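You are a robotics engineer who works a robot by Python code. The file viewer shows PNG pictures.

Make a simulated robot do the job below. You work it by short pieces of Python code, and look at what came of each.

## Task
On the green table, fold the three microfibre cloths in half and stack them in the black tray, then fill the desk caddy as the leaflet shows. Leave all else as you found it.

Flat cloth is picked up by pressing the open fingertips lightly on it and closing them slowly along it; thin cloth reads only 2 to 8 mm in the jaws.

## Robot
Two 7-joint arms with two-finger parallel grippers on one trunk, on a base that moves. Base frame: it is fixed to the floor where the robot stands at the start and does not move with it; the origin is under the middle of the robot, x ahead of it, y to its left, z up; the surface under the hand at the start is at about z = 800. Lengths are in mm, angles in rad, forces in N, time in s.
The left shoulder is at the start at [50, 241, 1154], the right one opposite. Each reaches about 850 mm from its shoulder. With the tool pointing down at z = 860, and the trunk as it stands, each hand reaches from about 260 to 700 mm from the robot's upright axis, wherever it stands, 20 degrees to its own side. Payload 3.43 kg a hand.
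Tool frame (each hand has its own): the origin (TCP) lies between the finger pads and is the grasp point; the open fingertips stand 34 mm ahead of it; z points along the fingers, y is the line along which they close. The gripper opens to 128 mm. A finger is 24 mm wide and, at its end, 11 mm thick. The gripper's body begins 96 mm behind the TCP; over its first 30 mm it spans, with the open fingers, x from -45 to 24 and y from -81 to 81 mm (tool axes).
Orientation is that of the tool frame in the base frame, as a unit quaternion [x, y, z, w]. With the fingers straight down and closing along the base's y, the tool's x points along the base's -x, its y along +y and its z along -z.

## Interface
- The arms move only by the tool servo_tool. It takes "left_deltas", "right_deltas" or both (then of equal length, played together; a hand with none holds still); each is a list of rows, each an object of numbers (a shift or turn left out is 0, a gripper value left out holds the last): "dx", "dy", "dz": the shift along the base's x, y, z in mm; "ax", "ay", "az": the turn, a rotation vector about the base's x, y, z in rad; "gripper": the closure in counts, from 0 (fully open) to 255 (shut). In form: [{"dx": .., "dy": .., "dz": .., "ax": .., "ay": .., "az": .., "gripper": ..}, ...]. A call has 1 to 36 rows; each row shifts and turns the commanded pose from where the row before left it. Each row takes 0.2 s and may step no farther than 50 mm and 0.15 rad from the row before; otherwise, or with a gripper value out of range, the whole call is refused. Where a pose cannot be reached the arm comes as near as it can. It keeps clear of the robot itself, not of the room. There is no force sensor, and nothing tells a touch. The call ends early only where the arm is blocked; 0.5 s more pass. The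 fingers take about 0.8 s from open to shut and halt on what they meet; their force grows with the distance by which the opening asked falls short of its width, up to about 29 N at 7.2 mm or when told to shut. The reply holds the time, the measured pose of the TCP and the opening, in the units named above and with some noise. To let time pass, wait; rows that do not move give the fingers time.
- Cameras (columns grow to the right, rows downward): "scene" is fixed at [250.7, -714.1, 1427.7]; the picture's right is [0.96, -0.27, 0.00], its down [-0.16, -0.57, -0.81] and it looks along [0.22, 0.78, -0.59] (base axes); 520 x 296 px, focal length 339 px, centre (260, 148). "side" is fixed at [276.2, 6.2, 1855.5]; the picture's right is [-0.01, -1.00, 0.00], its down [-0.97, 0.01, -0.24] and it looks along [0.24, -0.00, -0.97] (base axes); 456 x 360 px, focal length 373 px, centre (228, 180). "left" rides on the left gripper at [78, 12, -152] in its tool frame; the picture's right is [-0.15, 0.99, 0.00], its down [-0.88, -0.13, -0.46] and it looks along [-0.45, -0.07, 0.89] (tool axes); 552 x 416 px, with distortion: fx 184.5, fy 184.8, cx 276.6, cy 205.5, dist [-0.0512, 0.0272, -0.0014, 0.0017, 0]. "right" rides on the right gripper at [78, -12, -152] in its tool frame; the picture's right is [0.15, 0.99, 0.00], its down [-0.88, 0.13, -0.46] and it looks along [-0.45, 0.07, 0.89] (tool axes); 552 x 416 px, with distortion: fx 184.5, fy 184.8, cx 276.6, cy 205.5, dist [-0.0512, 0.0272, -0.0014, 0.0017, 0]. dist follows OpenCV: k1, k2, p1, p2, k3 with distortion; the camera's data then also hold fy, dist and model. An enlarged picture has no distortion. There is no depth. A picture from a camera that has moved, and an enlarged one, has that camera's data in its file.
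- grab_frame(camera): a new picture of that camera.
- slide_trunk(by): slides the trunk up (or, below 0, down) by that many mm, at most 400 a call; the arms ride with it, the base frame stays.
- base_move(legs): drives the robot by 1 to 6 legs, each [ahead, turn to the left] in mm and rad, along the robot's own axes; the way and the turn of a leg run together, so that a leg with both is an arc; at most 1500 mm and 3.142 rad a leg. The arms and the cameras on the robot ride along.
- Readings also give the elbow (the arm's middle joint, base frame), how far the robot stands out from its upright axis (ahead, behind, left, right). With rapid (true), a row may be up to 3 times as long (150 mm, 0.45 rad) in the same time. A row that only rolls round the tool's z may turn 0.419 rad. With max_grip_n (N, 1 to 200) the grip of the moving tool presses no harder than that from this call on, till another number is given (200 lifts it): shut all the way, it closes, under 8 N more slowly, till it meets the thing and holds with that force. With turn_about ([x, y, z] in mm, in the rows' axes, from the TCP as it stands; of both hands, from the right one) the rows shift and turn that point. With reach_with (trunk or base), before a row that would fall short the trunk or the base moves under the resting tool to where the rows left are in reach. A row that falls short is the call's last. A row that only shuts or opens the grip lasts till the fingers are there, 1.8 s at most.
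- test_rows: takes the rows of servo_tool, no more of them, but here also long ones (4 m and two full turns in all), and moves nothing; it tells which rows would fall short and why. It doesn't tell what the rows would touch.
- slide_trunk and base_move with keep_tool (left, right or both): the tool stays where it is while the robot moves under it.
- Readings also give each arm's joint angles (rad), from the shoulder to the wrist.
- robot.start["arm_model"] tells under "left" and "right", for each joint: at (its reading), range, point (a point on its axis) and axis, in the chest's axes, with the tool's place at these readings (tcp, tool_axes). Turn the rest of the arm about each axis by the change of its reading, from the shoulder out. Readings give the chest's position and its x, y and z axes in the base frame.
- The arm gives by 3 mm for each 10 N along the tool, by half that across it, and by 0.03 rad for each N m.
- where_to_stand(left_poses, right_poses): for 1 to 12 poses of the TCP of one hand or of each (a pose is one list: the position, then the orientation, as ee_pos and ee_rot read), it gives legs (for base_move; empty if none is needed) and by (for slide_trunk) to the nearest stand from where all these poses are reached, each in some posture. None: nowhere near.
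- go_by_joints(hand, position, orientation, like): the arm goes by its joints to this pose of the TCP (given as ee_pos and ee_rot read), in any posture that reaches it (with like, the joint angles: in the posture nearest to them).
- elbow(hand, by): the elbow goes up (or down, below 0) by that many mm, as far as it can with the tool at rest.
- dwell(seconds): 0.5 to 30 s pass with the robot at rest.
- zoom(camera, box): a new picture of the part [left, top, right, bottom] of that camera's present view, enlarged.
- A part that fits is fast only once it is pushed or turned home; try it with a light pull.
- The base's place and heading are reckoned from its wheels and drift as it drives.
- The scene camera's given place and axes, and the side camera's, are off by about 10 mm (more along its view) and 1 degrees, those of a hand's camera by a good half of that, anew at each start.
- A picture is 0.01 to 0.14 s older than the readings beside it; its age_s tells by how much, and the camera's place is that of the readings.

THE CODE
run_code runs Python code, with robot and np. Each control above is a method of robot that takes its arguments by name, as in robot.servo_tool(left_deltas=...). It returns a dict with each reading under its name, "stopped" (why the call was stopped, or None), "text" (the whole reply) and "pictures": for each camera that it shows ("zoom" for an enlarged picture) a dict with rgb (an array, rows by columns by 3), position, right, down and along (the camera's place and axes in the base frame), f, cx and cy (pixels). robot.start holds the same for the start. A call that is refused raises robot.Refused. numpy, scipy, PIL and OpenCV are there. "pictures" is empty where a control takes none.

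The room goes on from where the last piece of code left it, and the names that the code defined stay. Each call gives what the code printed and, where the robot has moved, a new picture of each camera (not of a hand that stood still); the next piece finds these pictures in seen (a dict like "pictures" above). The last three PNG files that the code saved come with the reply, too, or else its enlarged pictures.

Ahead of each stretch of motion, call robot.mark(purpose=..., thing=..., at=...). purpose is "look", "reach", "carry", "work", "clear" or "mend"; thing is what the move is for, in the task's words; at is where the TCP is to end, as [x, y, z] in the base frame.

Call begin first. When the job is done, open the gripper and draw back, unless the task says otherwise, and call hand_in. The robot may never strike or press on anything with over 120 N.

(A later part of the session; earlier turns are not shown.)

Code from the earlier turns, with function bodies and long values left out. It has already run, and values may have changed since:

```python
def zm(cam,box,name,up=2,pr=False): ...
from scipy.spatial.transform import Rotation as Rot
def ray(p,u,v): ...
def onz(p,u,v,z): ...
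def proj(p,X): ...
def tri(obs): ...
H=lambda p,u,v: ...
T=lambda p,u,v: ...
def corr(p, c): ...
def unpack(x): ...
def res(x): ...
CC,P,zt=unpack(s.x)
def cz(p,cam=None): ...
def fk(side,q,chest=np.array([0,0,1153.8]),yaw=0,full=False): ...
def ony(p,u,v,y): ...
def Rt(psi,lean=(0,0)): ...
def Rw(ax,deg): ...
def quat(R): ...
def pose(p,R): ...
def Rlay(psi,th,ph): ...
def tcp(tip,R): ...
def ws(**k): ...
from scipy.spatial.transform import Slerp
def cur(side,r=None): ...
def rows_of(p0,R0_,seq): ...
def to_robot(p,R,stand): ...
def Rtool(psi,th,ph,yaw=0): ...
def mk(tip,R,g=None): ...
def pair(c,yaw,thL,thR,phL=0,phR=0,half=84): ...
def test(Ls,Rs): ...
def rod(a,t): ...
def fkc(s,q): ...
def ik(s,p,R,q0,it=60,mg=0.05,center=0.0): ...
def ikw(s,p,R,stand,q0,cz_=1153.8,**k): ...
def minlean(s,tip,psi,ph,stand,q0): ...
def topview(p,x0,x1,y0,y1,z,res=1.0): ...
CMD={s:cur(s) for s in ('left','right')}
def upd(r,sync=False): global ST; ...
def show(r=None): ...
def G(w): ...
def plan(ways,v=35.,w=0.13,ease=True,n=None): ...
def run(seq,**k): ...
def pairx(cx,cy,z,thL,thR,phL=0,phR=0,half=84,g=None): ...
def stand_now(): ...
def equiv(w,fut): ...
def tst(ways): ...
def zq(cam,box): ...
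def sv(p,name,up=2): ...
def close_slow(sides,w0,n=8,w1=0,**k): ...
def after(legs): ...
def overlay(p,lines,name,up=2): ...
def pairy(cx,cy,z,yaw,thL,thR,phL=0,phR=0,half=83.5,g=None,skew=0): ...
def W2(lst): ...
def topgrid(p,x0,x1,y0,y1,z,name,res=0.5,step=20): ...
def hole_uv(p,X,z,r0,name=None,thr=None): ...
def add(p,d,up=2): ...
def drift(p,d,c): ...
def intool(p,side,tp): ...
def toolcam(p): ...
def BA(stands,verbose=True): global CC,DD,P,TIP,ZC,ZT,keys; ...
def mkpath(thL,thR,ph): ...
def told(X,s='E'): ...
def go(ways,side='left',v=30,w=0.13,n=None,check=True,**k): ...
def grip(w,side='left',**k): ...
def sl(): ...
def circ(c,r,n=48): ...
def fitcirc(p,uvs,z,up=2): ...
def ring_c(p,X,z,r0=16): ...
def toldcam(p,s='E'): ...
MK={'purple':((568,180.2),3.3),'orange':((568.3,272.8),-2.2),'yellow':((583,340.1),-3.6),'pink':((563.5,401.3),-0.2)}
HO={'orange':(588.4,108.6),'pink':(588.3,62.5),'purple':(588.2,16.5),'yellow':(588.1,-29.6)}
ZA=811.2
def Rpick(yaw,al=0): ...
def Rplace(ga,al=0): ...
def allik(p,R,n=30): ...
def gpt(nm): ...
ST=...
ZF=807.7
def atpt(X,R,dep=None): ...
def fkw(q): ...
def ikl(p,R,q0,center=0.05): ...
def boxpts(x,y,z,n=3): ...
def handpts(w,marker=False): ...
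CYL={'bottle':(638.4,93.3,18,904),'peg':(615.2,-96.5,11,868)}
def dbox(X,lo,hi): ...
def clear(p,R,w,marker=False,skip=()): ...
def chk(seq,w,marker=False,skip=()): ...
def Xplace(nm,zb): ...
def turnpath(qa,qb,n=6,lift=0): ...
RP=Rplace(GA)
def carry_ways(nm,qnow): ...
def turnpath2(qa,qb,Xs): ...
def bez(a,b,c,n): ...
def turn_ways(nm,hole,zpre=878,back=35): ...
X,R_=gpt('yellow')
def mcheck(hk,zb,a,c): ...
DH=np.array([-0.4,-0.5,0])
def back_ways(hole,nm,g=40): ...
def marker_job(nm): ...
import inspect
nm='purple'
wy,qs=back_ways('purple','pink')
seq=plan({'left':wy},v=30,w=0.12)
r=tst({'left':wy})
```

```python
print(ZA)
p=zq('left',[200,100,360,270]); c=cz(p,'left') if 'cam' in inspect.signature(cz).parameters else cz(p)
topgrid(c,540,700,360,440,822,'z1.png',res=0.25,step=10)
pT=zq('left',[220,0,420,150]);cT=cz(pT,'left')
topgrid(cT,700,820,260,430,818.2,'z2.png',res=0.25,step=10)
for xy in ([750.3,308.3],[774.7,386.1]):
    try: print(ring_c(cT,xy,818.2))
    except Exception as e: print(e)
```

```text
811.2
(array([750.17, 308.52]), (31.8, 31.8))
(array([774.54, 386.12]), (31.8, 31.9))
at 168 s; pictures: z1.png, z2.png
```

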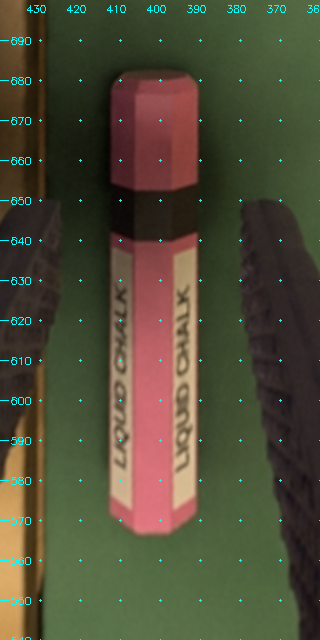

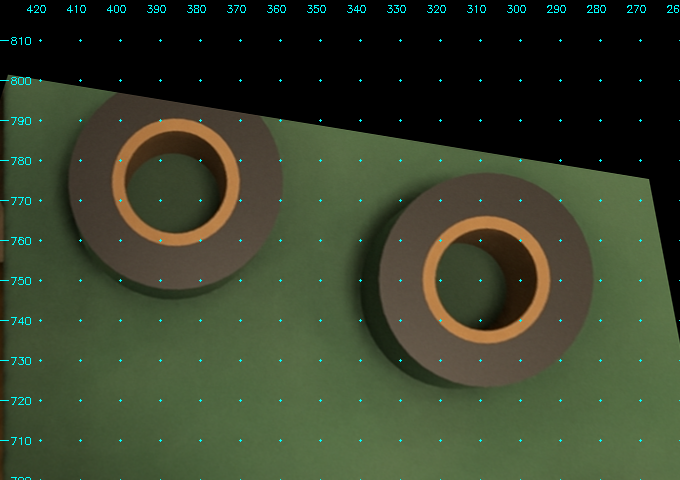

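```python
MK['pink']=((566.0,401.5),-0.1)
marker_job('pink')
```

```text
left hand would fall short: row 1 (row 1: joint 1, 5 at its end (1 is at the shoulder); short by 4.0 mm and 0.0 rad; another posture of the arm reaches the last pose; with reach_with the robot looks for a place from which the rows are in reach)
{'bottle': 19, 'm yellow': 56, 'm purple': 11, 'eraser': 29, 'block': 9, 'box': 16, 'table': 12} {'bottle': 11, 'm yellow': 53, 'm purple': 9, 'eraser': 35, 'block': 42, 'table': 24} {'box': 7}
Traceback (most recent call last):
  File "code93", line 2, in <module>
    marker_job('pink')
    ~~~~~~~~~~^^^^^^^^
  File "code88", line 9, in marker_job
    if 'every row' not in r['text'] or min(list(c1.values())+list(c2.values())+list(c3.values()))<5: raise RuntimeError('plan')
                                                                                                     ^^^^^^^^^^^^^^^^^^^^^^^^^^
RuntimeError: plan
at 168 s; pictures: scene, side
```

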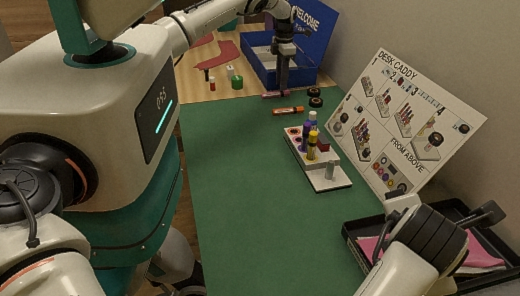

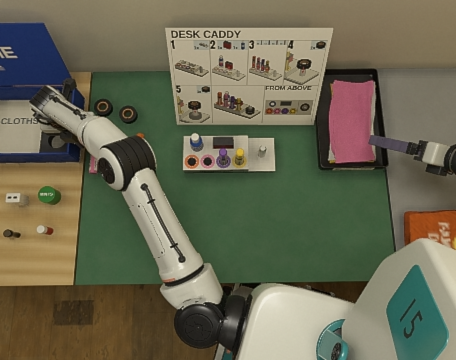

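```python
am=robot.start['arm_model']['left']
print([ (j['range']) for j in (am['joints'] if 'joints' in am else am)] if True else None)
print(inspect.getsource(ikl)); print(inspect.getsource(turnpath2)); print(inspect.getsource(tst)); print({k:v for k,v in ST.items() if 'chest' in k or 'trunk' in k})
X,R_=gpt('pink')
for al in (-8,-4,4,8):
    R2=Rpick(-0.1,al); print(al,R2[:,2].round(2)); tst({'left':[(atpt(X,R2),R2,None)]})
```

```text
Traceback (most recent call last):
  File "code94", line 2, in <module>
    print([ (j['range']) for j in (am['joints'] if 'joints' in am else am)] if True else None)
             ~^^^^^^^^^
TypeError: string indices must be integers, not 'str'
at 168 s; pictures: none, as the robot has not moved
```

```python
print(am)
print({k:v for k,v in ST.items() if 'chest' in k or 'trunk' in k})
X,R_=gpt('pink')
for al in (-8,-4,4,8):
    R2=Rpick(-0.1,al); print(al,R2[:,2].round(2)); tst({'left':[(atpt(X,R2),R2,None)]})
```

```text
{'at': [-0.51784, 2.24868, 0.7004, 1.78652, 2.14798, -1.51006, 0.59743], 'range': [[-1.15192, 2.96706], [-0.40143, 2.56563], [-2.56563, 2.56563], [0.03491, 2.51327], [-2.86234, 2.86234], [-2.00713, 2.00713], [-3.00197, 3.00197]], 'point': [[50.0, 176.8, 0.0], [50.0, 241.2, 0.0], [78.9, 313.6, 50.7], [164.5, 474.5, 170.1], [253.7, 434.1, 175.2], [422.0, 319.5, 162.9], [422.0, 319.5, 107.9]], 'axis': [[0.0, -1.0, 0.0], [0.8689, 0.0, -0.4949], [-0.3104, -0.7789, -0.5449], [0.2653, 0.4795, -0.8365], [-0.8252, 0.5616, 0.0602], [-0.5626, -0.8267, 0.0], [-0.0004, 0.0003, 1.0]], 'slides': [False, False, False, False, False, False, False], 'tcp': [422.1, 319.5, -73.1], 'tool_axes': [[-1.0, 0.0002, -0.0004], [0.0002, 1.0, -0.0003], [0.0004, -0.0003, -1.0]]}
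{'trunk travel left (down, up)': [-321.0, 80.0], 'chest position': [78.7, -161.3, 1150.2], 'chest axes': [[0.9547, -0.2977, -0.0001], [0.2977, 0.9547, 0.0], [0.0001, 0.0, 1.0]]}
-8 [ 0.14 -0.   -0.99]
every row is in reach
-4 [ 0.07 -0.   -1.  ]
every row is in reach
4 [-0.07  0.   -1.  ]
left hand would fall short: row 1 (row 1: joint 1, 5 at its end (1 is at the shoulder); short by 22.0 mm and 0.035 rad; another posture of the arm reaches the last pose; with reach_with the robot looks for a place from which the rows are in reach)
8 [-0.14  0.   -0.99]
left hand would fall short: row 1 (row 1: joint 1, 5 at its end (1 is at the shoulder); short by 27.0 mm and 0.087 rad; another posture of the arm reaches the last pose; with reach_with the robot looks for a place from which the rows are in reach)
at 168 s; pictures: scene, side
```

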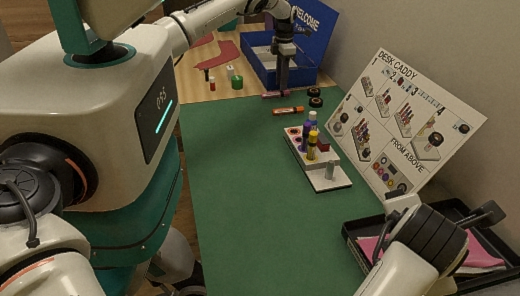

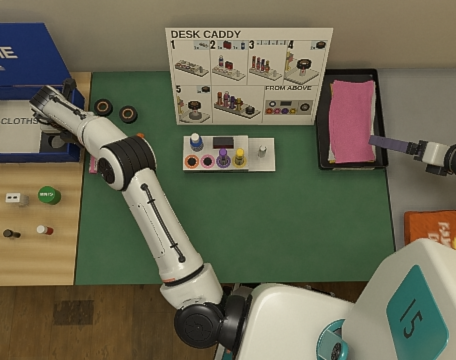

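```python
nm='pink';X,R_=gpt(nm)
up,tp,pre,qs=turn_ways(nm,nm)
wy=[(atpt(X+[-2,0,35],R_),R_,None),up]+tp+[pre,(atpt(Xplace(nm,858)+DH-5*RP[:,2],RP),RP,None),(atpt(Xplace(nm,843)+DH,RP),RP,None)]
full=[(atpt(X,R_),R_,None)]+wy+[(atpt(Xplace(nm,ZF),RP),RP,None)]
for dz in (25,39):
    r=tst({'left':[(p+[0,0,dz],R,g) for p,R,g in full]})
print(r.keys())
print(np.round(qs,2))
```

```text
every row is in reach
every row is in reach
dict_keys(['stopped', 'text', 'every row is in reach', 'pictures'])
[[ 1.55  1.89 -1.56  1.67 -1.62  1.19 -0.13]
 [ 1.46  2.12 -1.56  1.99 -1.68  0.82 -0.11]
 [ 1.32  2.27 -1.58  2.18 -1.74  0.46 -0.09]
 [ 1.14  2.32 -1.62  2.28 -1.79  0.1  -0.07]
 [ 0.95  2.3  -1.65  2.31 -1.85 -0.26 -0.05]
 [ 0.78  2.16 -1.67  2.27 -1.91 -0.62 -0.03]]
at 168 s; pictures: scene, side
```

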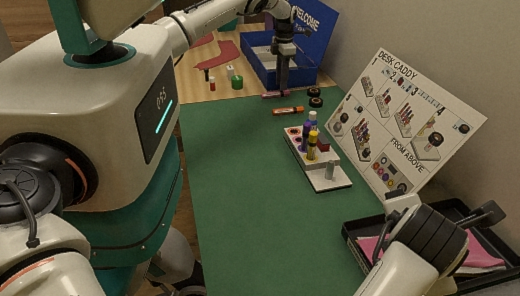

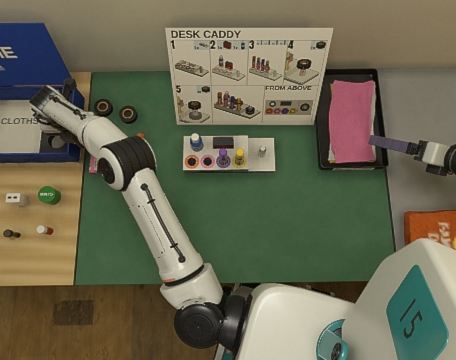

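```python
robot.mark(purpose='reach',thing='pink marker',at=atpt(X,R_).tolist())
oldR=CMD['left'][1];oldp=CMD['left'][0].copy();oR=CMD['right']
r=robot.slide_trunk(by=-25);upd(r,True);print(r['text'][:200]);print(CMD['left'][0]-oldp,CMD['right'][0]-oR[0],ST['chest position'])
CMD['left']=(CMD['left'][0],oldR);sl()
marker_job('pink')
```

```text
time_s: 168.6
left_ee_pos: [643.9, 401.4, 850.8]
left_ee_rot: [1.0, -0.003, 0.0, 0.0]
left_width: 40.1
left_joint angles: [-1.162, 2.45, -0.827, 0.901, -2.546, -1.112, 2.224]
left_elbow: [466.0, 189.0
[ -0.4    0.39 -25.1 ] [ -0.84  -0.49 -24.8 ] [78.5, -161.4, 1125.9]
t 168.6 tip [643.9 401.4 816.8] err [0. 0. 0.] rot [ 0.    0.   -0.14] w 40.1 q [-1.16  2.45 -0.83  0.9  -2.55 -1.11  2.22] elb [466.0, 189.0, 1205.0]
every row is in reach
{'bottle': 19, 'm yellow': 56, 'm purple': 11, 'eraser': 29, 'block': 9, 'box': 16, 'table': 12} {'bottle': 11, 'm yellow': 53, 'm purple': 9, 'eraser': 35, 'block': 42, 'table': 24} {'box': 7}
t 169.8 tip [648.3  402.27 802.7 ] err [0.3  0.54 0.5 ] rot [ 0.11 -0.   -0.24] w 40.1 q [-1.16  2.39 -0.7   0.86 -2.69 -1.08  2.29] elb [461.0, 203.0, 1198.0]
t 171.0 tip [648.4  402.27 802.8 ] err [0.4  0.54 0.6 ] rot [ 0.11 -0.   -0.01] w 21.2 q [-1.16  2.39 -0.7   0.86 -2.69 -1.08  2.29] elb [461.0, 203.0, 1198.0]
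t 176.2 tip [594.66  55.84 924.48] err [-0.14  0.07 -0.5 ] rot [ 0.08 -0.03 -0.02] w 21.2 q [ 1.45  1.89 -2.26  2.12 -2.11 -0.69  0.06] elb [207.0, 364.0, 1123.0]
at 176 s; pictures: scene, right, left, side, z1.png, z2.png
```

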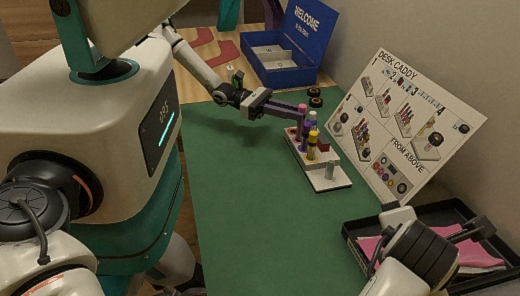

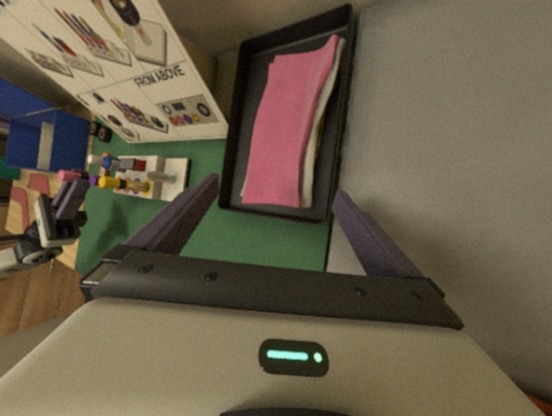

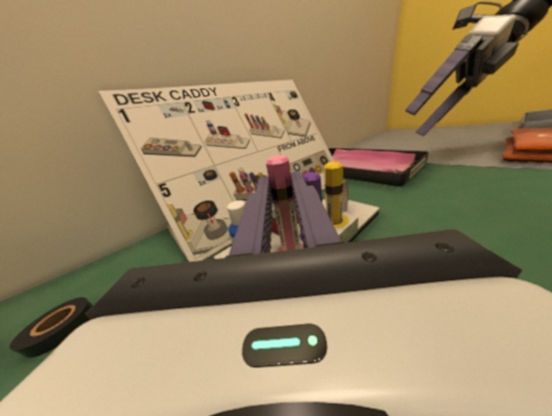

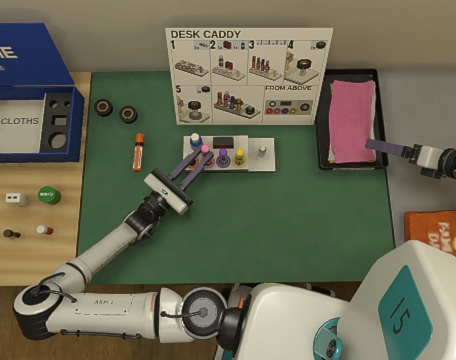

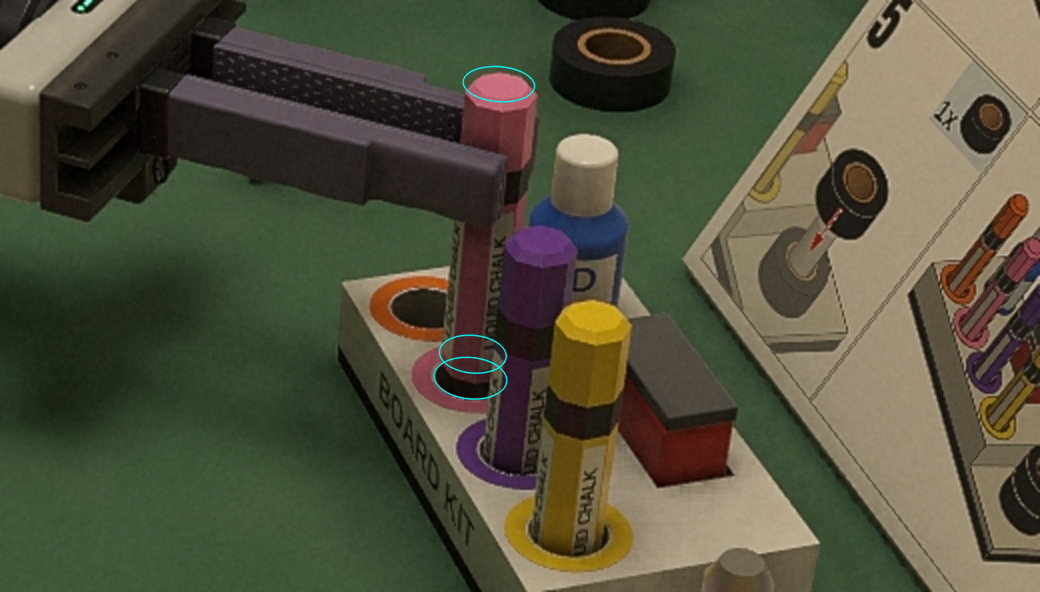

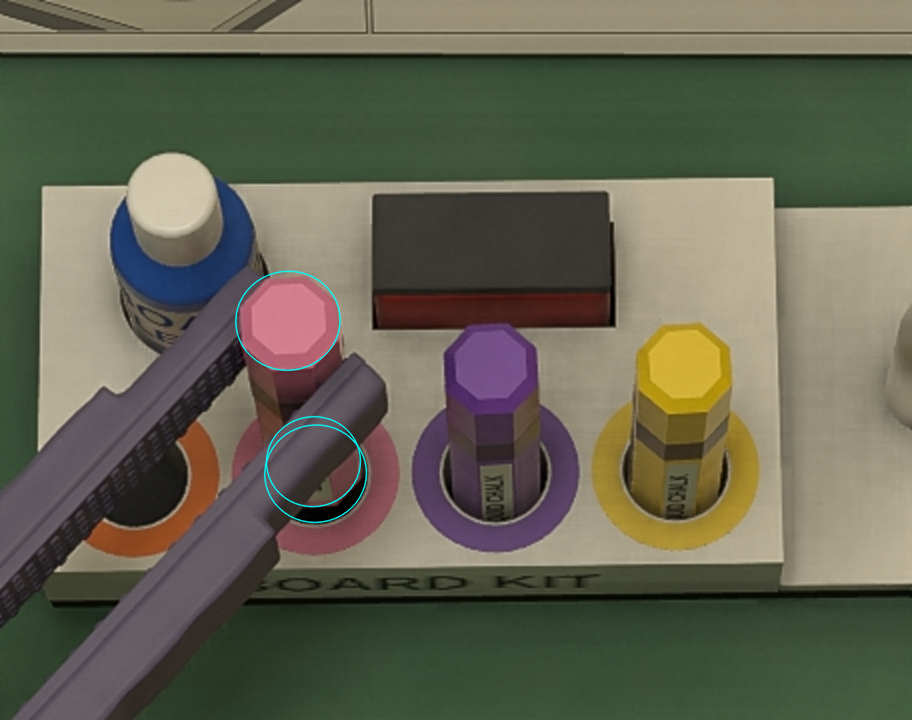

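```python
nm='pink'
robot.mark(purpose='carry',thing=nm+' marker',at=atpt(Xplace(nm,ZF),RP).tolist())
go([(atpt(Xplace(nm,830)+DH,RP),RP,None),(atpt(Xplace(nm,ZF+0.6)+DH,RP),RP,None)],v=8); sl()
a=zq('scene',[270,95,340,165])
```

```text
t 177.9 tip [594.36  55.44 892.24] err [-0.44 -0.33  1.9 ] rot [ 0.17 -0.24 -0.02] w 21.2 q [ 1.19  1.74 -2.16  2.04 -1.97 -0.88 -0.07] elb [254.0, 360.0, 1128.0]
at 178 s; pictures: scene, left, side, 370_zoom.png
```

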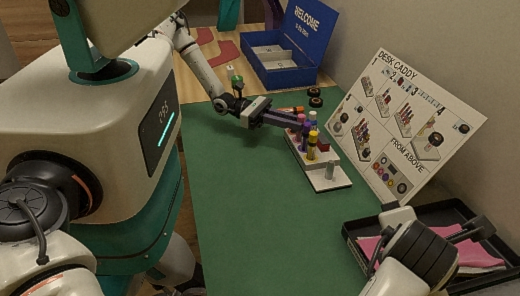

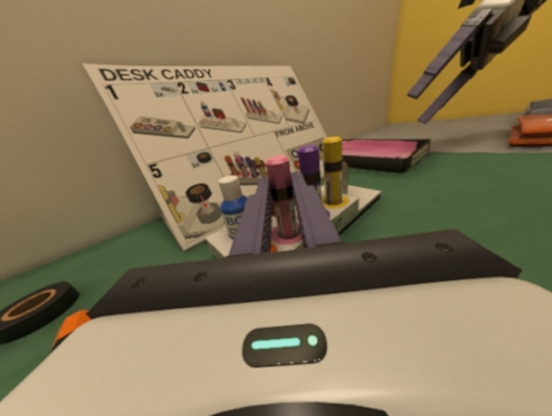

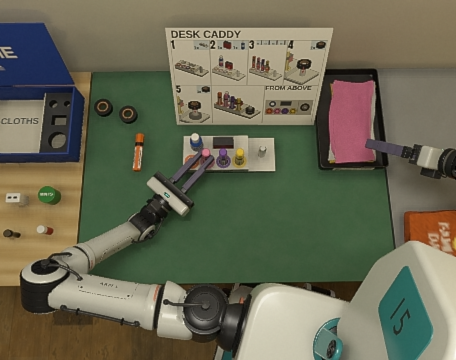

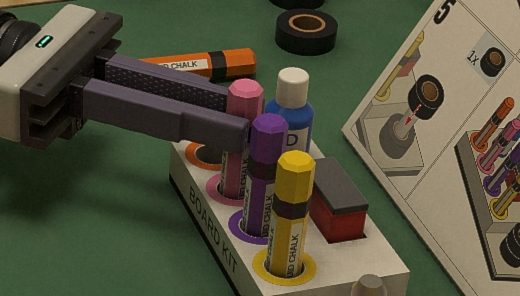

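```python
wy,qs=back_ways('pink','orange'); seq=plan({'left':wy},v=30,w=0.12); print(chk(seq['left'],40),len(seq['left'])); 
nm='orange';X,R_=gpt(nm)
up,tp,pre,qs2=turn_ways(nm,nm)
wy2=[(atpt(X+[-2,0,35],R_),R_,None),up]+tp+[pre,(atpt(Xplace(nm,858)+DH-5*RP[:,2],RP),RP,None),(atpt(Xplace(nm,843)+DH,RP),RP,None)]
r=tst({'left':wy+[(atpt(X,R_),R_,None)]+wy2+[(atpt(Xplace(nm,ZF),RP),RP,None)]})
r=tst({'left':seq['left']+[(atpt(X,R_),R_,None)]})
print(np.round(qs,2))
CYL['m pink']=(*HO['pink'],13,922)
keep=CMD['left'];CMD['left']=(atpt(X,R_),R_);c1=chk(plan({'left':wy2},v=30,w=0.11)['left'],22,True);CMD['left']=keep
print(c1,chk([(atpt(Xplace(nm,ZF),RP),RP,None)],34))
del CYL['m pink']
```

```text
{'bottle': 14, 'm purple': 20, 'eraser': 47, 'block': 44, 'table': 26} 20
every row is in reach
every row is in reach
[[ 1.21  2.14 -2.04  2.26 -2.04 -0.52  0.08]
 [ 1.32  2.29 -1.95  2.35 -1.96 -0.16  0.1 ]
 [ 1.45  2.33 -1.84  2.36 -1.88  0.19  0.13]
 [ 1.57  2.27 -1.74  2.31 -1.81  0.55  0.16]
 [ 1.65  2.11 -1.66  2.17 -1.73  0.91  0.18]
 [ 1.66  1.84 -1.59  1.92 -1.65  1.27  0.21]]
{'bottle': 20, 'm purple': 56, 'm pink': 11, 'block': 9, 'table': 12} {'bottle': 20, 'm purple': 53, 'm pink': 9, 'block': 42, 'table': 24}
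at 178 s; pictures: scene, side
```

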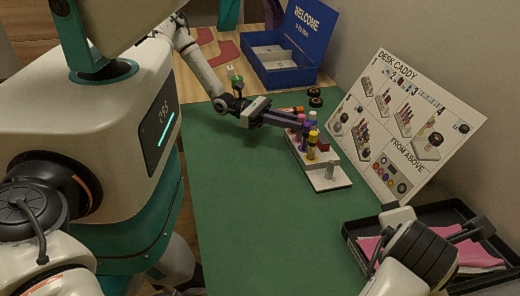

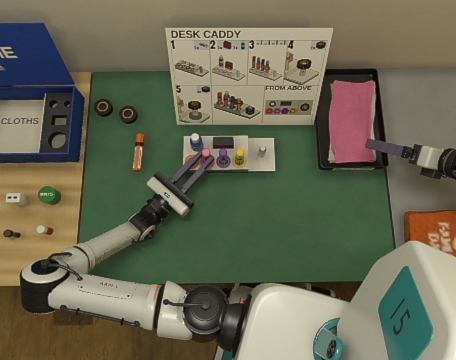

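```python
robot.mark(purpose='clear',thing='pink marker',at=wy[1][0].tolist())
grip(34)
robot.mark(purpose='reach',thing='orange marker',at=wy[-1][0].tolist())
run(seq); sl(); CYL['m pink']=(*HO['pink'],13,922)
p=zq('left',[200,100,360,270]); c=cz(p,'left')
topgrid(c,540,700,230,320,822,'z1.png',res=0.25,step=10)
```

```text
t 183.2 tip [648.23 270.07 841.2 ] err [-0.64  0.35 -0.7 ] rot [0.12 0.11 0.14] w 40.1 q [-0.65  2.31 -0.24  1.36 -0.56  0.93 -0.14] elb [401.0, 234.0, 1277.0]
at 183 s; pictures: scene, left, side, z1.png
```

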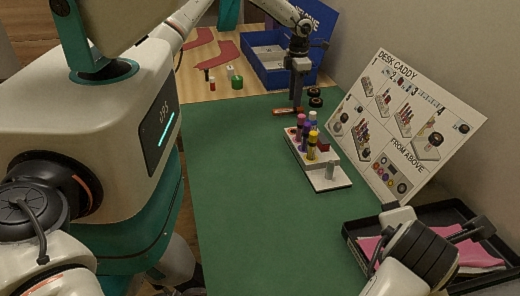

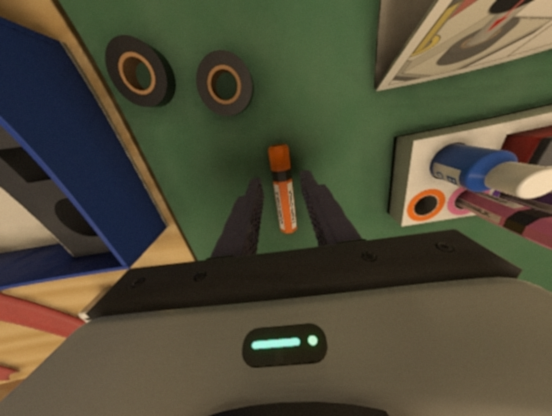

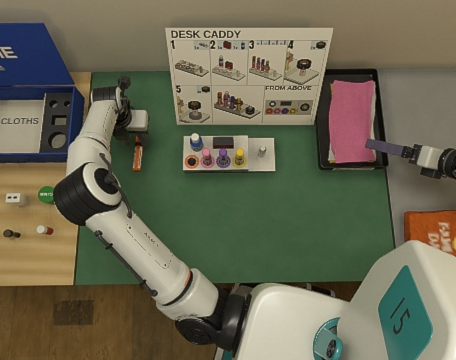

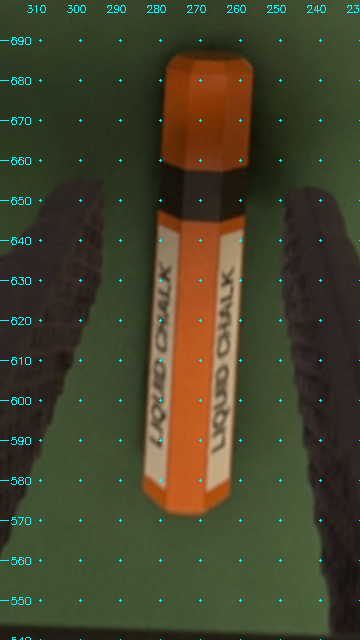

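```python
MK['orange']=((569.2,273.4),-2.7)
marker_job('orange')
```

```text
every row is in reach
{'bottle': 20, 'm purple': 56, 'm pink': 11, 'block': 9, 'table': 12} {'bottle': 20, 'm purple': 53, 'm pink': 9, 'block': 42, 'table': 24} {}
t 184.6 tip [650.73 269.57 801.7 ] err [-0.31 -0.34 -0.5 ] rot [ 0.12  0.11 -0.05] w 40.1 q [-0.77  2.28 -0.18  1.33 -0.57  0.86 -0.14] elb [415.0, 235.0, 1255.0]
t 185.8 tip [650.7  269.47 801.8 ] err [-0.41 -0.44 -0.4 ] rot [ 0.11 -0.   -0.05] w 21.2 q [-0.77  2.28 -0.19  1.33 -0.57  0.86 -0.14] elb [415.0, 235.0, 1255.0]
t 191.1 tip [595.1  101.79 925.27] err [ 0.16 -0.13  0.4 ] rot [0.09 0.23 0.08] w 21.2 q [ 2.24  2.44 -2.44  2.01 -0.46  0.61 -1.77] elb [98.0, 305.0, 972.0]
at 191 s; pictures: scene, left, side, z1.png, z2.png
```

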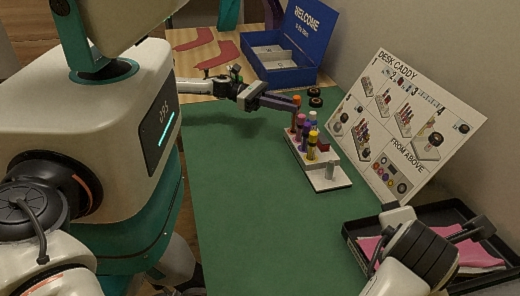

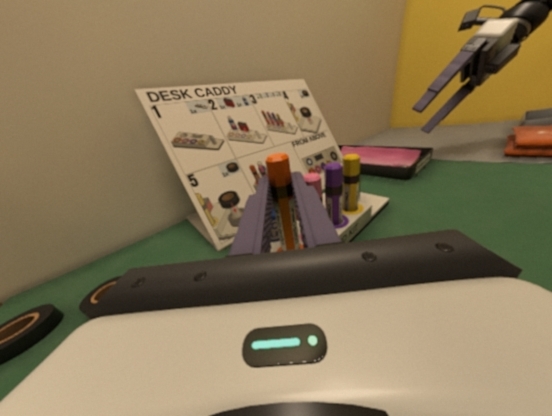

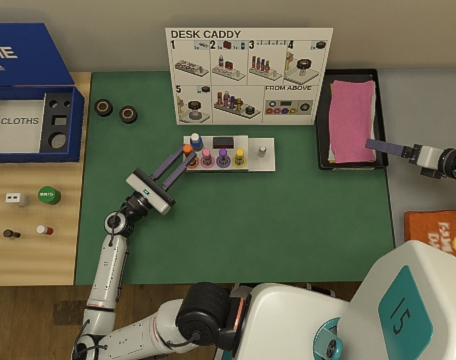

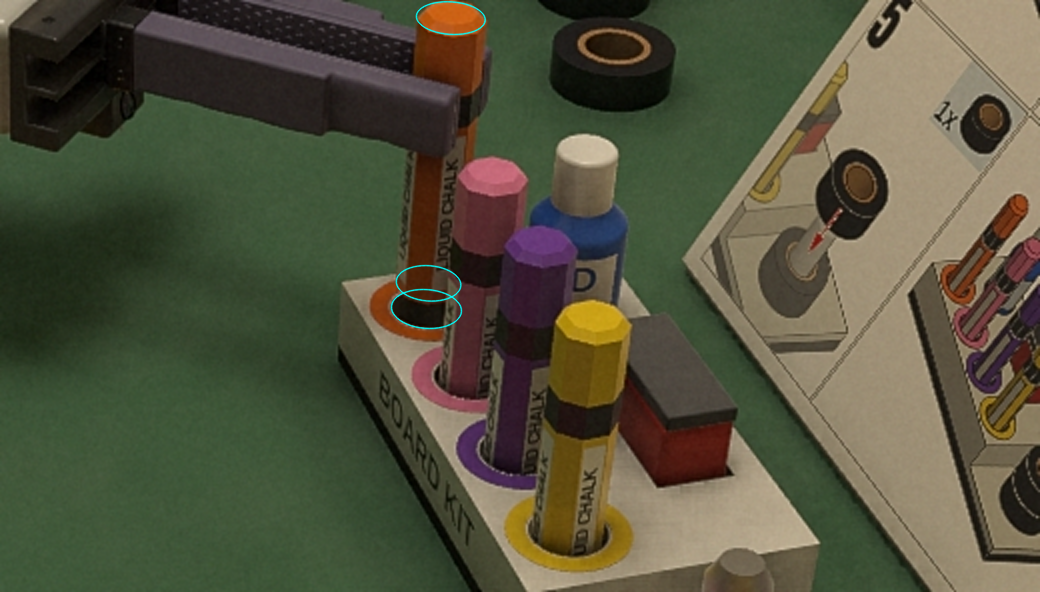

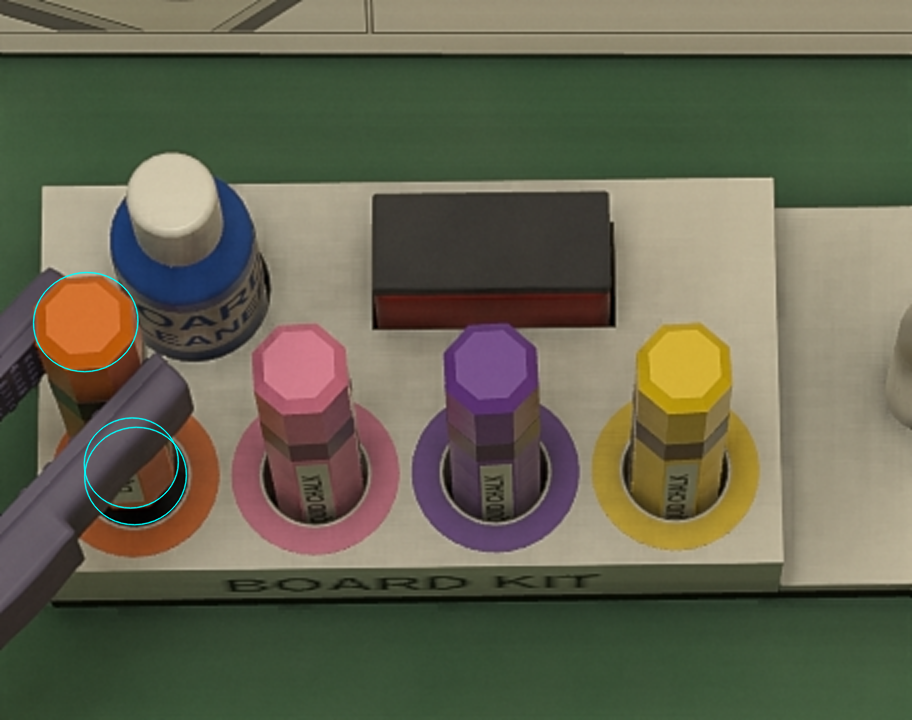

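```python
nm='orange'
robot.mark(purpose='carry',thing=nm+' marker',at=atpt(Xplace(nm,ZF),RP).tolist())
go([(atpt(Xplace(nm,830)+DH,RP),RP,None),(atpt(Xplace(nm,ZF-0.3)+DH,RP),RP,None)],v=8); sl()
a=zq('scene',[270,95,340,165])
```

```text
t 192.7 tip [595.2  101.89 889.37] err [ 0.26 -0.03  0.1 ] rot [0.09 0.23 0.08] w 21.2 q [ 2.28  2.45 -2.55  1.93 -0.4   0.64 -1.91] elb [103.0, 301.0, 962.0]
at 193 s; pictures: scene, left, side, 389_zoom.png
```

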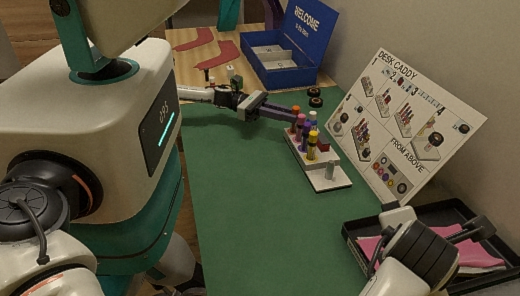

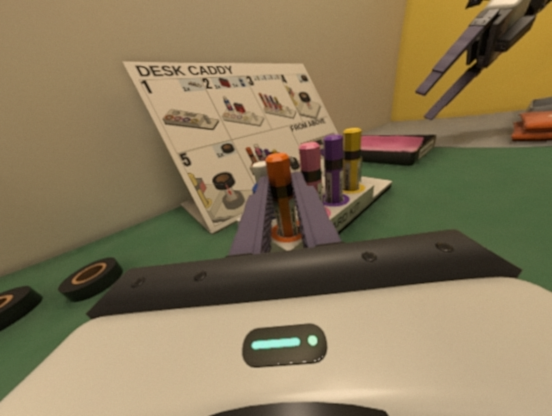

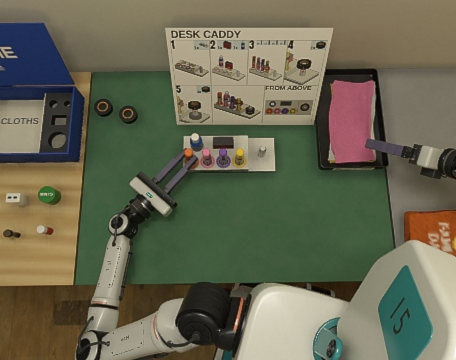

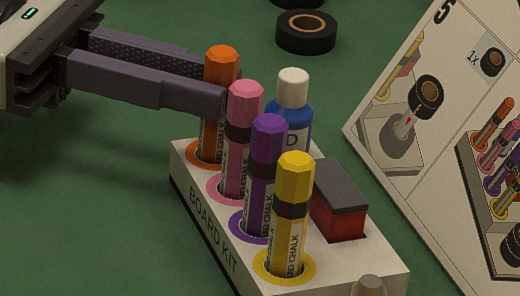

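```python
ROLL={'B':np.array([750.2,308.4]),'A':np.array([774.6,386.1])};PEG=np.array([615.2,-96.5]);ZP=811.0
def Rh(h,th): return Rw('z',h)@Rw('y',-th)@Rt(0)
def atroll(xy,zb,h,th):
    """TCP pose with the roll's bottom centre at xy,zb"""
    R=Rh(h,th);t=np.radians(th);zt=12*np.sin(t)+1.6;off=(18-zt)/2*np.tan(t)
    tip=np.array([xy[0]+off*np.cos(np.radians(h)),xy[1]+off*np.sin(np.radians(h)),zb+zt]);return tcp(tip,R),R
print(Rh(25,14).round(2),RP.round(2))
def way_to_roll_from_orange(h,th,g=76):
    pB,RB=atroll(ROLL['B'],800.2,h,th);S=Slerp([0,1],Rot.from_matrix([RP,RB]))
    w=[(atpt(Xplace('orange',ZF+3)-22*RP[:,2],RP),RP,None),(atpt(Xplace('orange',ZF+15)-42*RP[:,2],RP),RP,None)]
    for tip,t in (([565,185,915],0.25),([620,250,905],0.6),([700,288,868],0.92)): w.append(mk(tip,S(t).as_matrix(),G(g)))
    w+=[(pB-32*RB[:,2],RB,G(g)),(pB,RB,None)]
    return w
def way_to_peg(k,h,th,hp,zb=874):
    pB,RB=atroll(ROLL[k],800.2,h,th);x,y=ROLL[k]
    w=[(*atroll([x-4,y-3],825,h,th),None),(*atroll([x-55,y-50],895,h+0.15*(hp-h),th),None),(*atroll([630,150],948,h+0.45*(hp-h),th),None),(*atroll([610,-20],948,h+0.85*(hp-h),th),None),(*atroll([614,-88],915,hp,th),None),(*atroll(PEG,zb,hp,th),None)]
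    return w
CYL['m orange']=(*HO['orange'],13,922);CYL['A']=(*ROLL['A'],27,818.2)
for h,th,hp in ((28,14,72),(28,10,72)):
    w1=way_to_roll_from_orange(h,th);w2=way_to_peg('B',h,th,hp);w3=[(*atroll(PEG,ZP,hp,th),None)]
    tst({'left':w1+w2+w3})
    s1=plan({'left':w1},v=30,w=0.12)['left'];print(len(s1),chk(s1[:5],34),chk(s1[5:],76))
    keep=CMD['left'];CMD['left']=w1[-1][:2];s2=plan({'left':w2},v=34,w=0.12)['left'];CMD['left']=keep
    print(len(s2),chk(s2,54),chk(w3,66))
```

```text
[[ 0.88  0.42  0.22]
 [ 0.41 -0.91  0.1 ]
 [ 0.24  0.   -0.97]] [[ 0.   -0.67  0.74]
 [-0.   -0.74 -0.67]
 [ 1.    0.   -0.  ]]
left hand would fall short: row 13, 14 (row 13: joint 1, 2 at its end (1 is at the shoulder); short by 32.0 mm and 0.0 rad; another posture of the arm reaches the last pose; with reach_with the robot looks for a place from which the rows are in reach)
20 {'bottle': 32, 'm pink': 21, 'm orange': 4, 'block': 44, 'table': 25} {'m orange': 40, 'A': 18, 'table': 1}
19 {'bottle': 45, 'peg': 19, 'm yellow': 16, 'm purple': 27, 'm pink': 27, 'm orange': 27, 'A': 23, 'block': 49, 'table': 14} {'peg': 22, 'm yellow': 28, 'block': 13, 'table': 12, 'leaflet': 56}
left hand would fall short: row 14 (row 14: joint 1, 2 at its end (1 is at the shoulder); short by 64.0 mm and 0.0 rad; another posture of the arm reaches the last pose; with reach_with the robot looks for a place from which the rows are in reach)
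21 {'bottle': 31, 'm pink': 20, 'm orange': 3, 'block': 44, 'table': 25} {'m orange': 39, 'A': 18, 'table': 1}
19 {'bottle': 45, 'peg': 18, 'm yellow': 14, 'm purple': 27, 'm pink': 27, 'm orange': 27, 'A': 23, 'block': 48, 'table': 14} {'peg': 22, 'm yellow': 29, 'block': 13, 'table': 12, 'leaflet': 56}
at 193 s; pictures: scene, side
```

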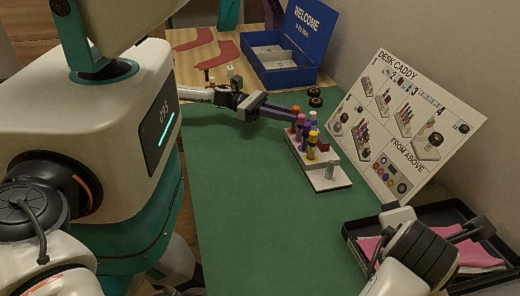

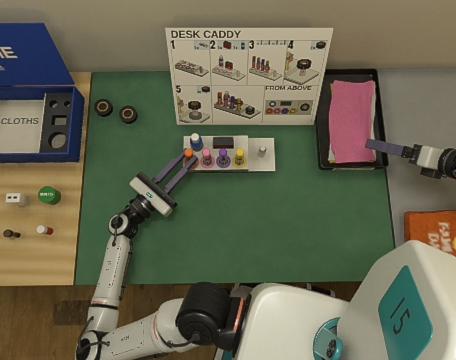

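```python
def Rlev(h,th): return Rh(h,th)
print(np.abs(Rh(-42,90)-RP).max())
def way1(via,h,th,g=76):
    pB,RB=atroll(ROLL['B'],800.2,h,th)
    w=[(atpt(Xplace('orange',ZF+2)-22*RP[:,2],RP),RP,None),(atpt(Xplace('orange',ZF+8)-42*RP[:,2],RP),RP,None)]
    for tip,hh,tt in via: w.append(mk(tip,Rh(hh,tt),G(g)))
    return w+[(pB-32*RB[:,2],RB,G(g)),(pB,RB,None)]
h,th,hp=28,14,72
fam={'a':[([575,190,895],-35,85),([660,255,880],-15,70),([725,292,860],15,35)],
     'b':[([575,190,895],-38,88),([680,260,875],-25,75),([730,295,858],10,40)],
     'c':[([575,190,895],-25,80),([660,250,875],5,60),([720,290,858],22,32)],
     'd':[([575,190,890],-35,75),([650,250,865],-15,50),([715,288,850],15,28)],
     'e':[([585,195,895],-40,88),([700,260,880],-30,80),([735,295,860],0,45)]}
for k,via in fam.items():
    w1=way1(via,h,th);s1=plan({'left':w1},v=30,w=0.125)['left'];w2=way_to_peg('B',h,th,hp);w3=[(*atroll(PEG,ZP,hp,th),None)]
    print(k,len(s1),chk(s1[:4],34),chk(s1[4:],76));tst({'left':s1+w2+w3})
```

```text
0.0
a 20 {'bottle': 31, 'm pink': 20, 'm orange': 3, 'block': 44, 'table': 25} {'m orange': 48, 'A': 18, 'block': 57, 'table': 1}
every row is in reach
b 22 {'bottle': 31, 'm pink': 20, 'm orange': 3, 'block': 44, 'table': 25} {'m orange': 51, 'A': 18, 'block': 57, 'box': 58, 'table': 1}
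every row is in reach
c 20 {'bottle': 31, 'm pink': 20, 'm orange': 3, 'block': 44, 'table': 25} {'m orange': 34, 'A': 18, 'block': 51, 'table': 1}
every row is in reach
d 20 {'bottle': 31, 'm pink': 20, 'm orange': 3, 'block': 44, 'table': 25} {'m orange': 43, 'A': 18, 'block': 51, 'table': 1}
left hand would fall short: row 26, 27 (row 26: joint 1, 2 at its end (1 is at the shoulder); short by 32.0 mm and 0.0 rad; another posture of the arm reaches the last pose; with reach_with the robot looks for a place from which the rows are in reach)
e 24 {'bottle': 31, 'm pink': 20, 'm orange': 3, 'block': 44, 'table': 25} {'m orange': 48, 'A': 18, 'block': 57, 'box': 34, 'table': 1}
left hand would fall short: row 30, 31 (row 30: joint 1, 2 at its end (1 is at the shoulder); short by 32.0 mm and 0.0 rad; another posture of the arm reaches the last pose; with reach_with the robot looks for a place from which the rows are in reach)
at 193 s; pictures: scene, side
```

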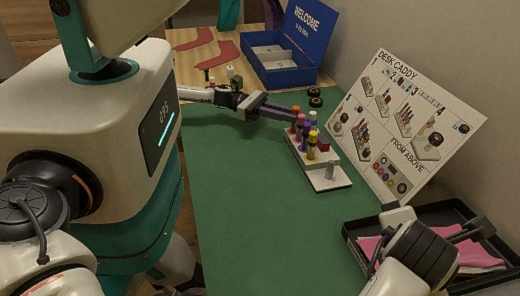

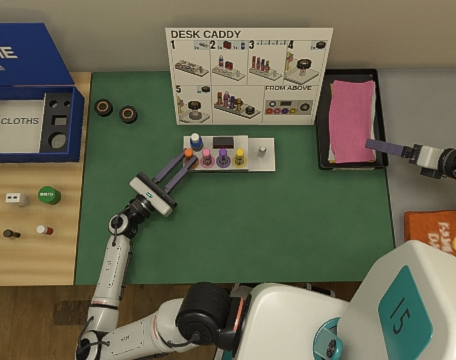

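```python
w1=way1(fam['a'],h,th);s1=plan({'left':w1},v=30,w=0.125)
robot.mark(purpose='clear',thing='orange marker',at=w1[1][0].tolist())
grip(34)
robot.mark(purpose='reach',thing='tape roll',at=w1[-1][0].tolist())
run(s1);sl()
p=zq('left',[180,90,380,280]); c=cz(p,'left')
topgrid(c,700,820,250,400,818.2,'z1.png',res=0.25,step=10)
print(ring_c(c,ROLL['B'],818.2))
w2=way_to_peg('B',h,th,hp);tst({'left':plan({'left':w2},v=34,w=0.12)['left']+w3})
```

```text
t 197.9 tip [751.69 309.17 804.63] err [-0.02 -0.13 -0.09] rot [ 0.19 -0.04  0.01] w 76.2 q [ 0.92  1.16 -0.73  1.06  1.11 -1.43 -2.56] elb [394.0, 285.0, 1053.0]
(array([751.22, 308.51]), (31.8, 32.0))
every row is in reach
at 198 s; pictures: scene, left, side, z1.png
```

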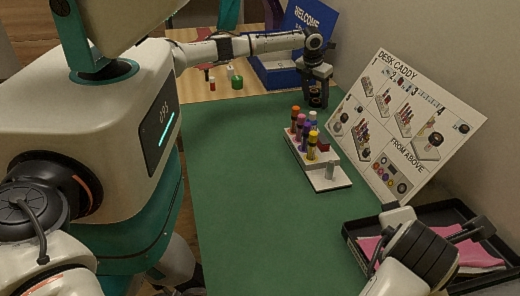

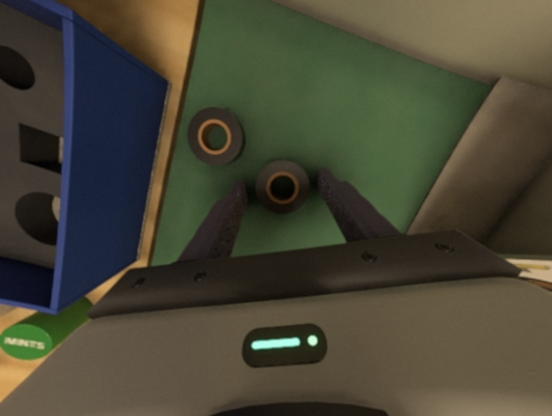

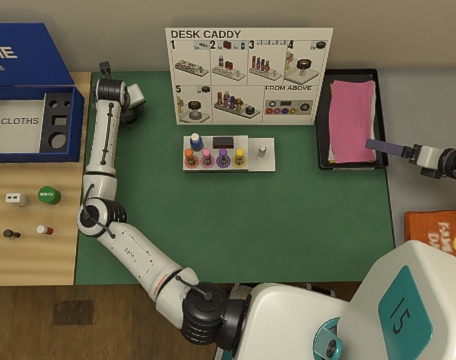

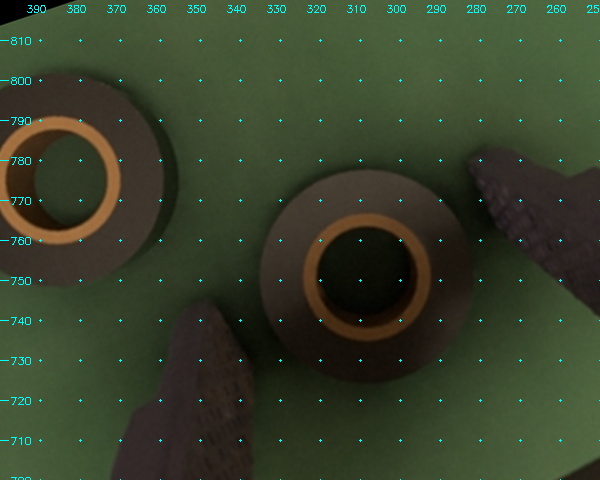

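```python
def rollclear(seq,hth):
    p0,R0=hth;return None
grip(0,max_grip_n=20);sl()
assert 48<ST['left_width']<56
robot.mark(purpose='carry',thing='tape roll',at=w3[0][0].tolist())
s2=plan({'left':w2},v=34,w=0.12);run(s2);sl()
p=zq('left',[200,110,360,270]); c=cz(p,'left')
print(ring_c(c,PEG,892.0))
topgrid(c,570,660,-140,-50,868,'z1.png',res=0.15,step=10)
a=zq('scene',[300,125,360,195]);X=P['peg'];print(X)
overlay(cz(a,'scene'),[circ([X[0],X[1],868],7),circ([X[0],X[1],892],26.8),circ([X[0],X[1],874],26.8),circ([X[0],X[1],892],15.9)],'z2.png')
```

```text
t 199.8 tip [751.7  309.21 804.72] err [-0.02 -0.03  0.01] rot [ 0.08 -0.07 -0.01] w 53.1 q [ 0.92  1.16 -0.73  1.06  1.11 -1.43 -2.56] elb [393.0, 285.1, 1053.0]
t 204.0 tip [615.63 -95.54 878.12] err [-0.08 -0.68 -0.39] rot [ 0.05 -0.04  0.21] w 53.1 q [ 1.71  0.6  -1.72  1.61  1.55 -1.7  -0.58] elb [498.0, 126.0, 1160.0]
(array([615.12, -95.79]), (30.6, 30.8))
[616.   -93.72 867.81]
at 204 s; pictures: scene, left, side, z1.png, z2.png
```

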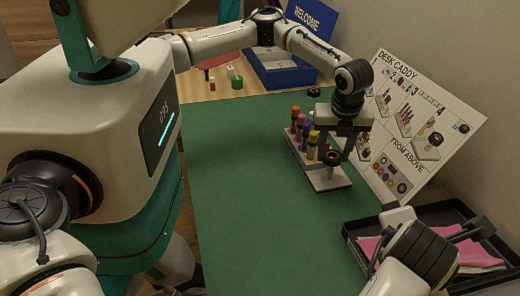

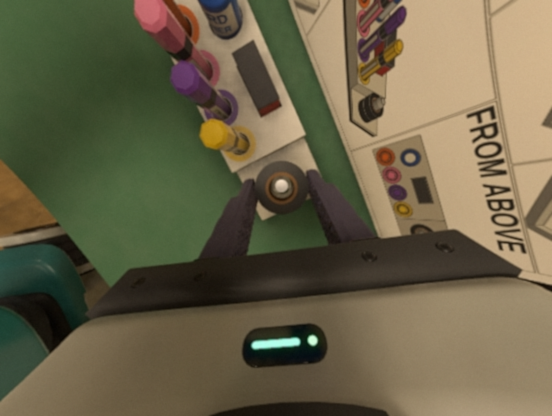

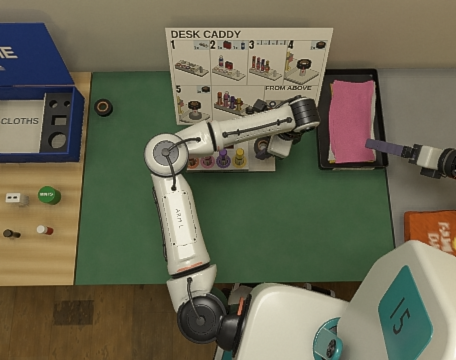

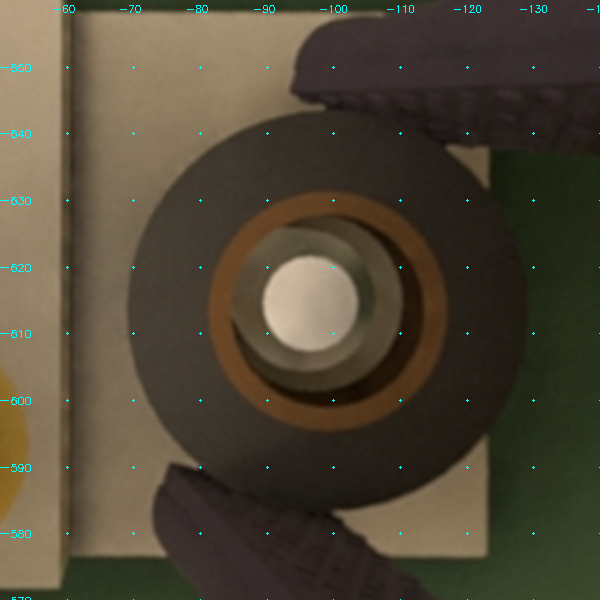

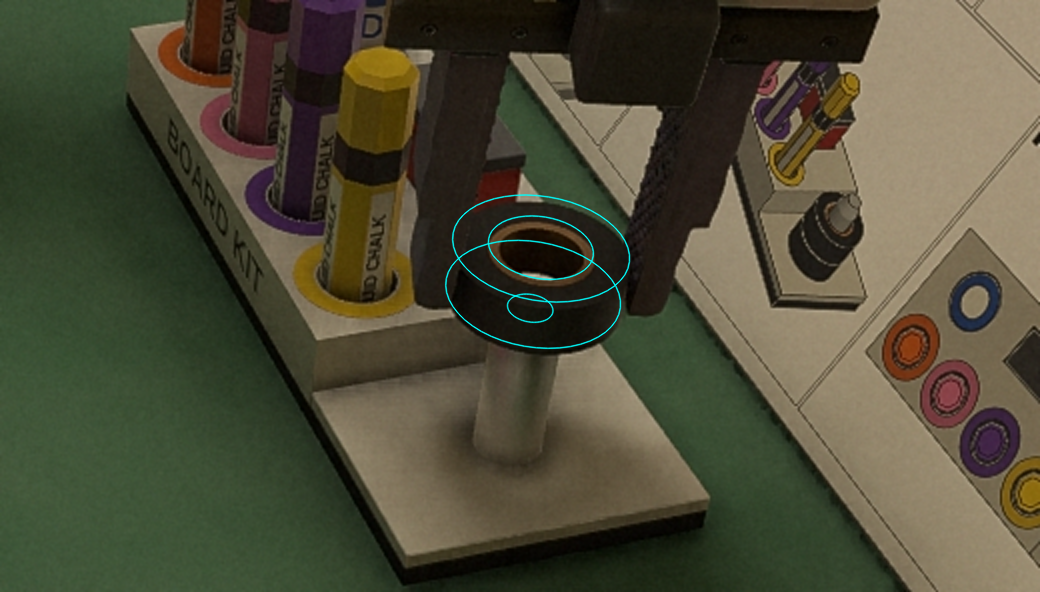

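```python
robot.mark(purpose='carry',thing='tape roll',at=w3[0][0].tolist())
d=np.array([-0.3,0.0])
go([(*atroll(PEG+d,856,hp,th),None),(*atroll(PEG+d,ZP+0.8,hp,th),None)],v=11);sl()
a=zq('scene',[300,130,360,200]);X=P['peg']
overlay(cz(a,'scene'),[circ([X[0],X[1],868],7),circ([X[0],X[1],829],26.8),circ([X[0],X[1],811],26.8)],'z2.png')
```

```text
t 205.8 tip [615.23 -95.54 818.72] err [-0.18 -0.68  2.41] rot [ 0.05 -0.04  0.21] w 53.1 q [ 1.6   0.59 -1.76  1.61  1.46 -1.61 -0.56] elb [501.0, 123.0, 1130.0]
at 206 s; pictures: scene, left, side, z2.png
```

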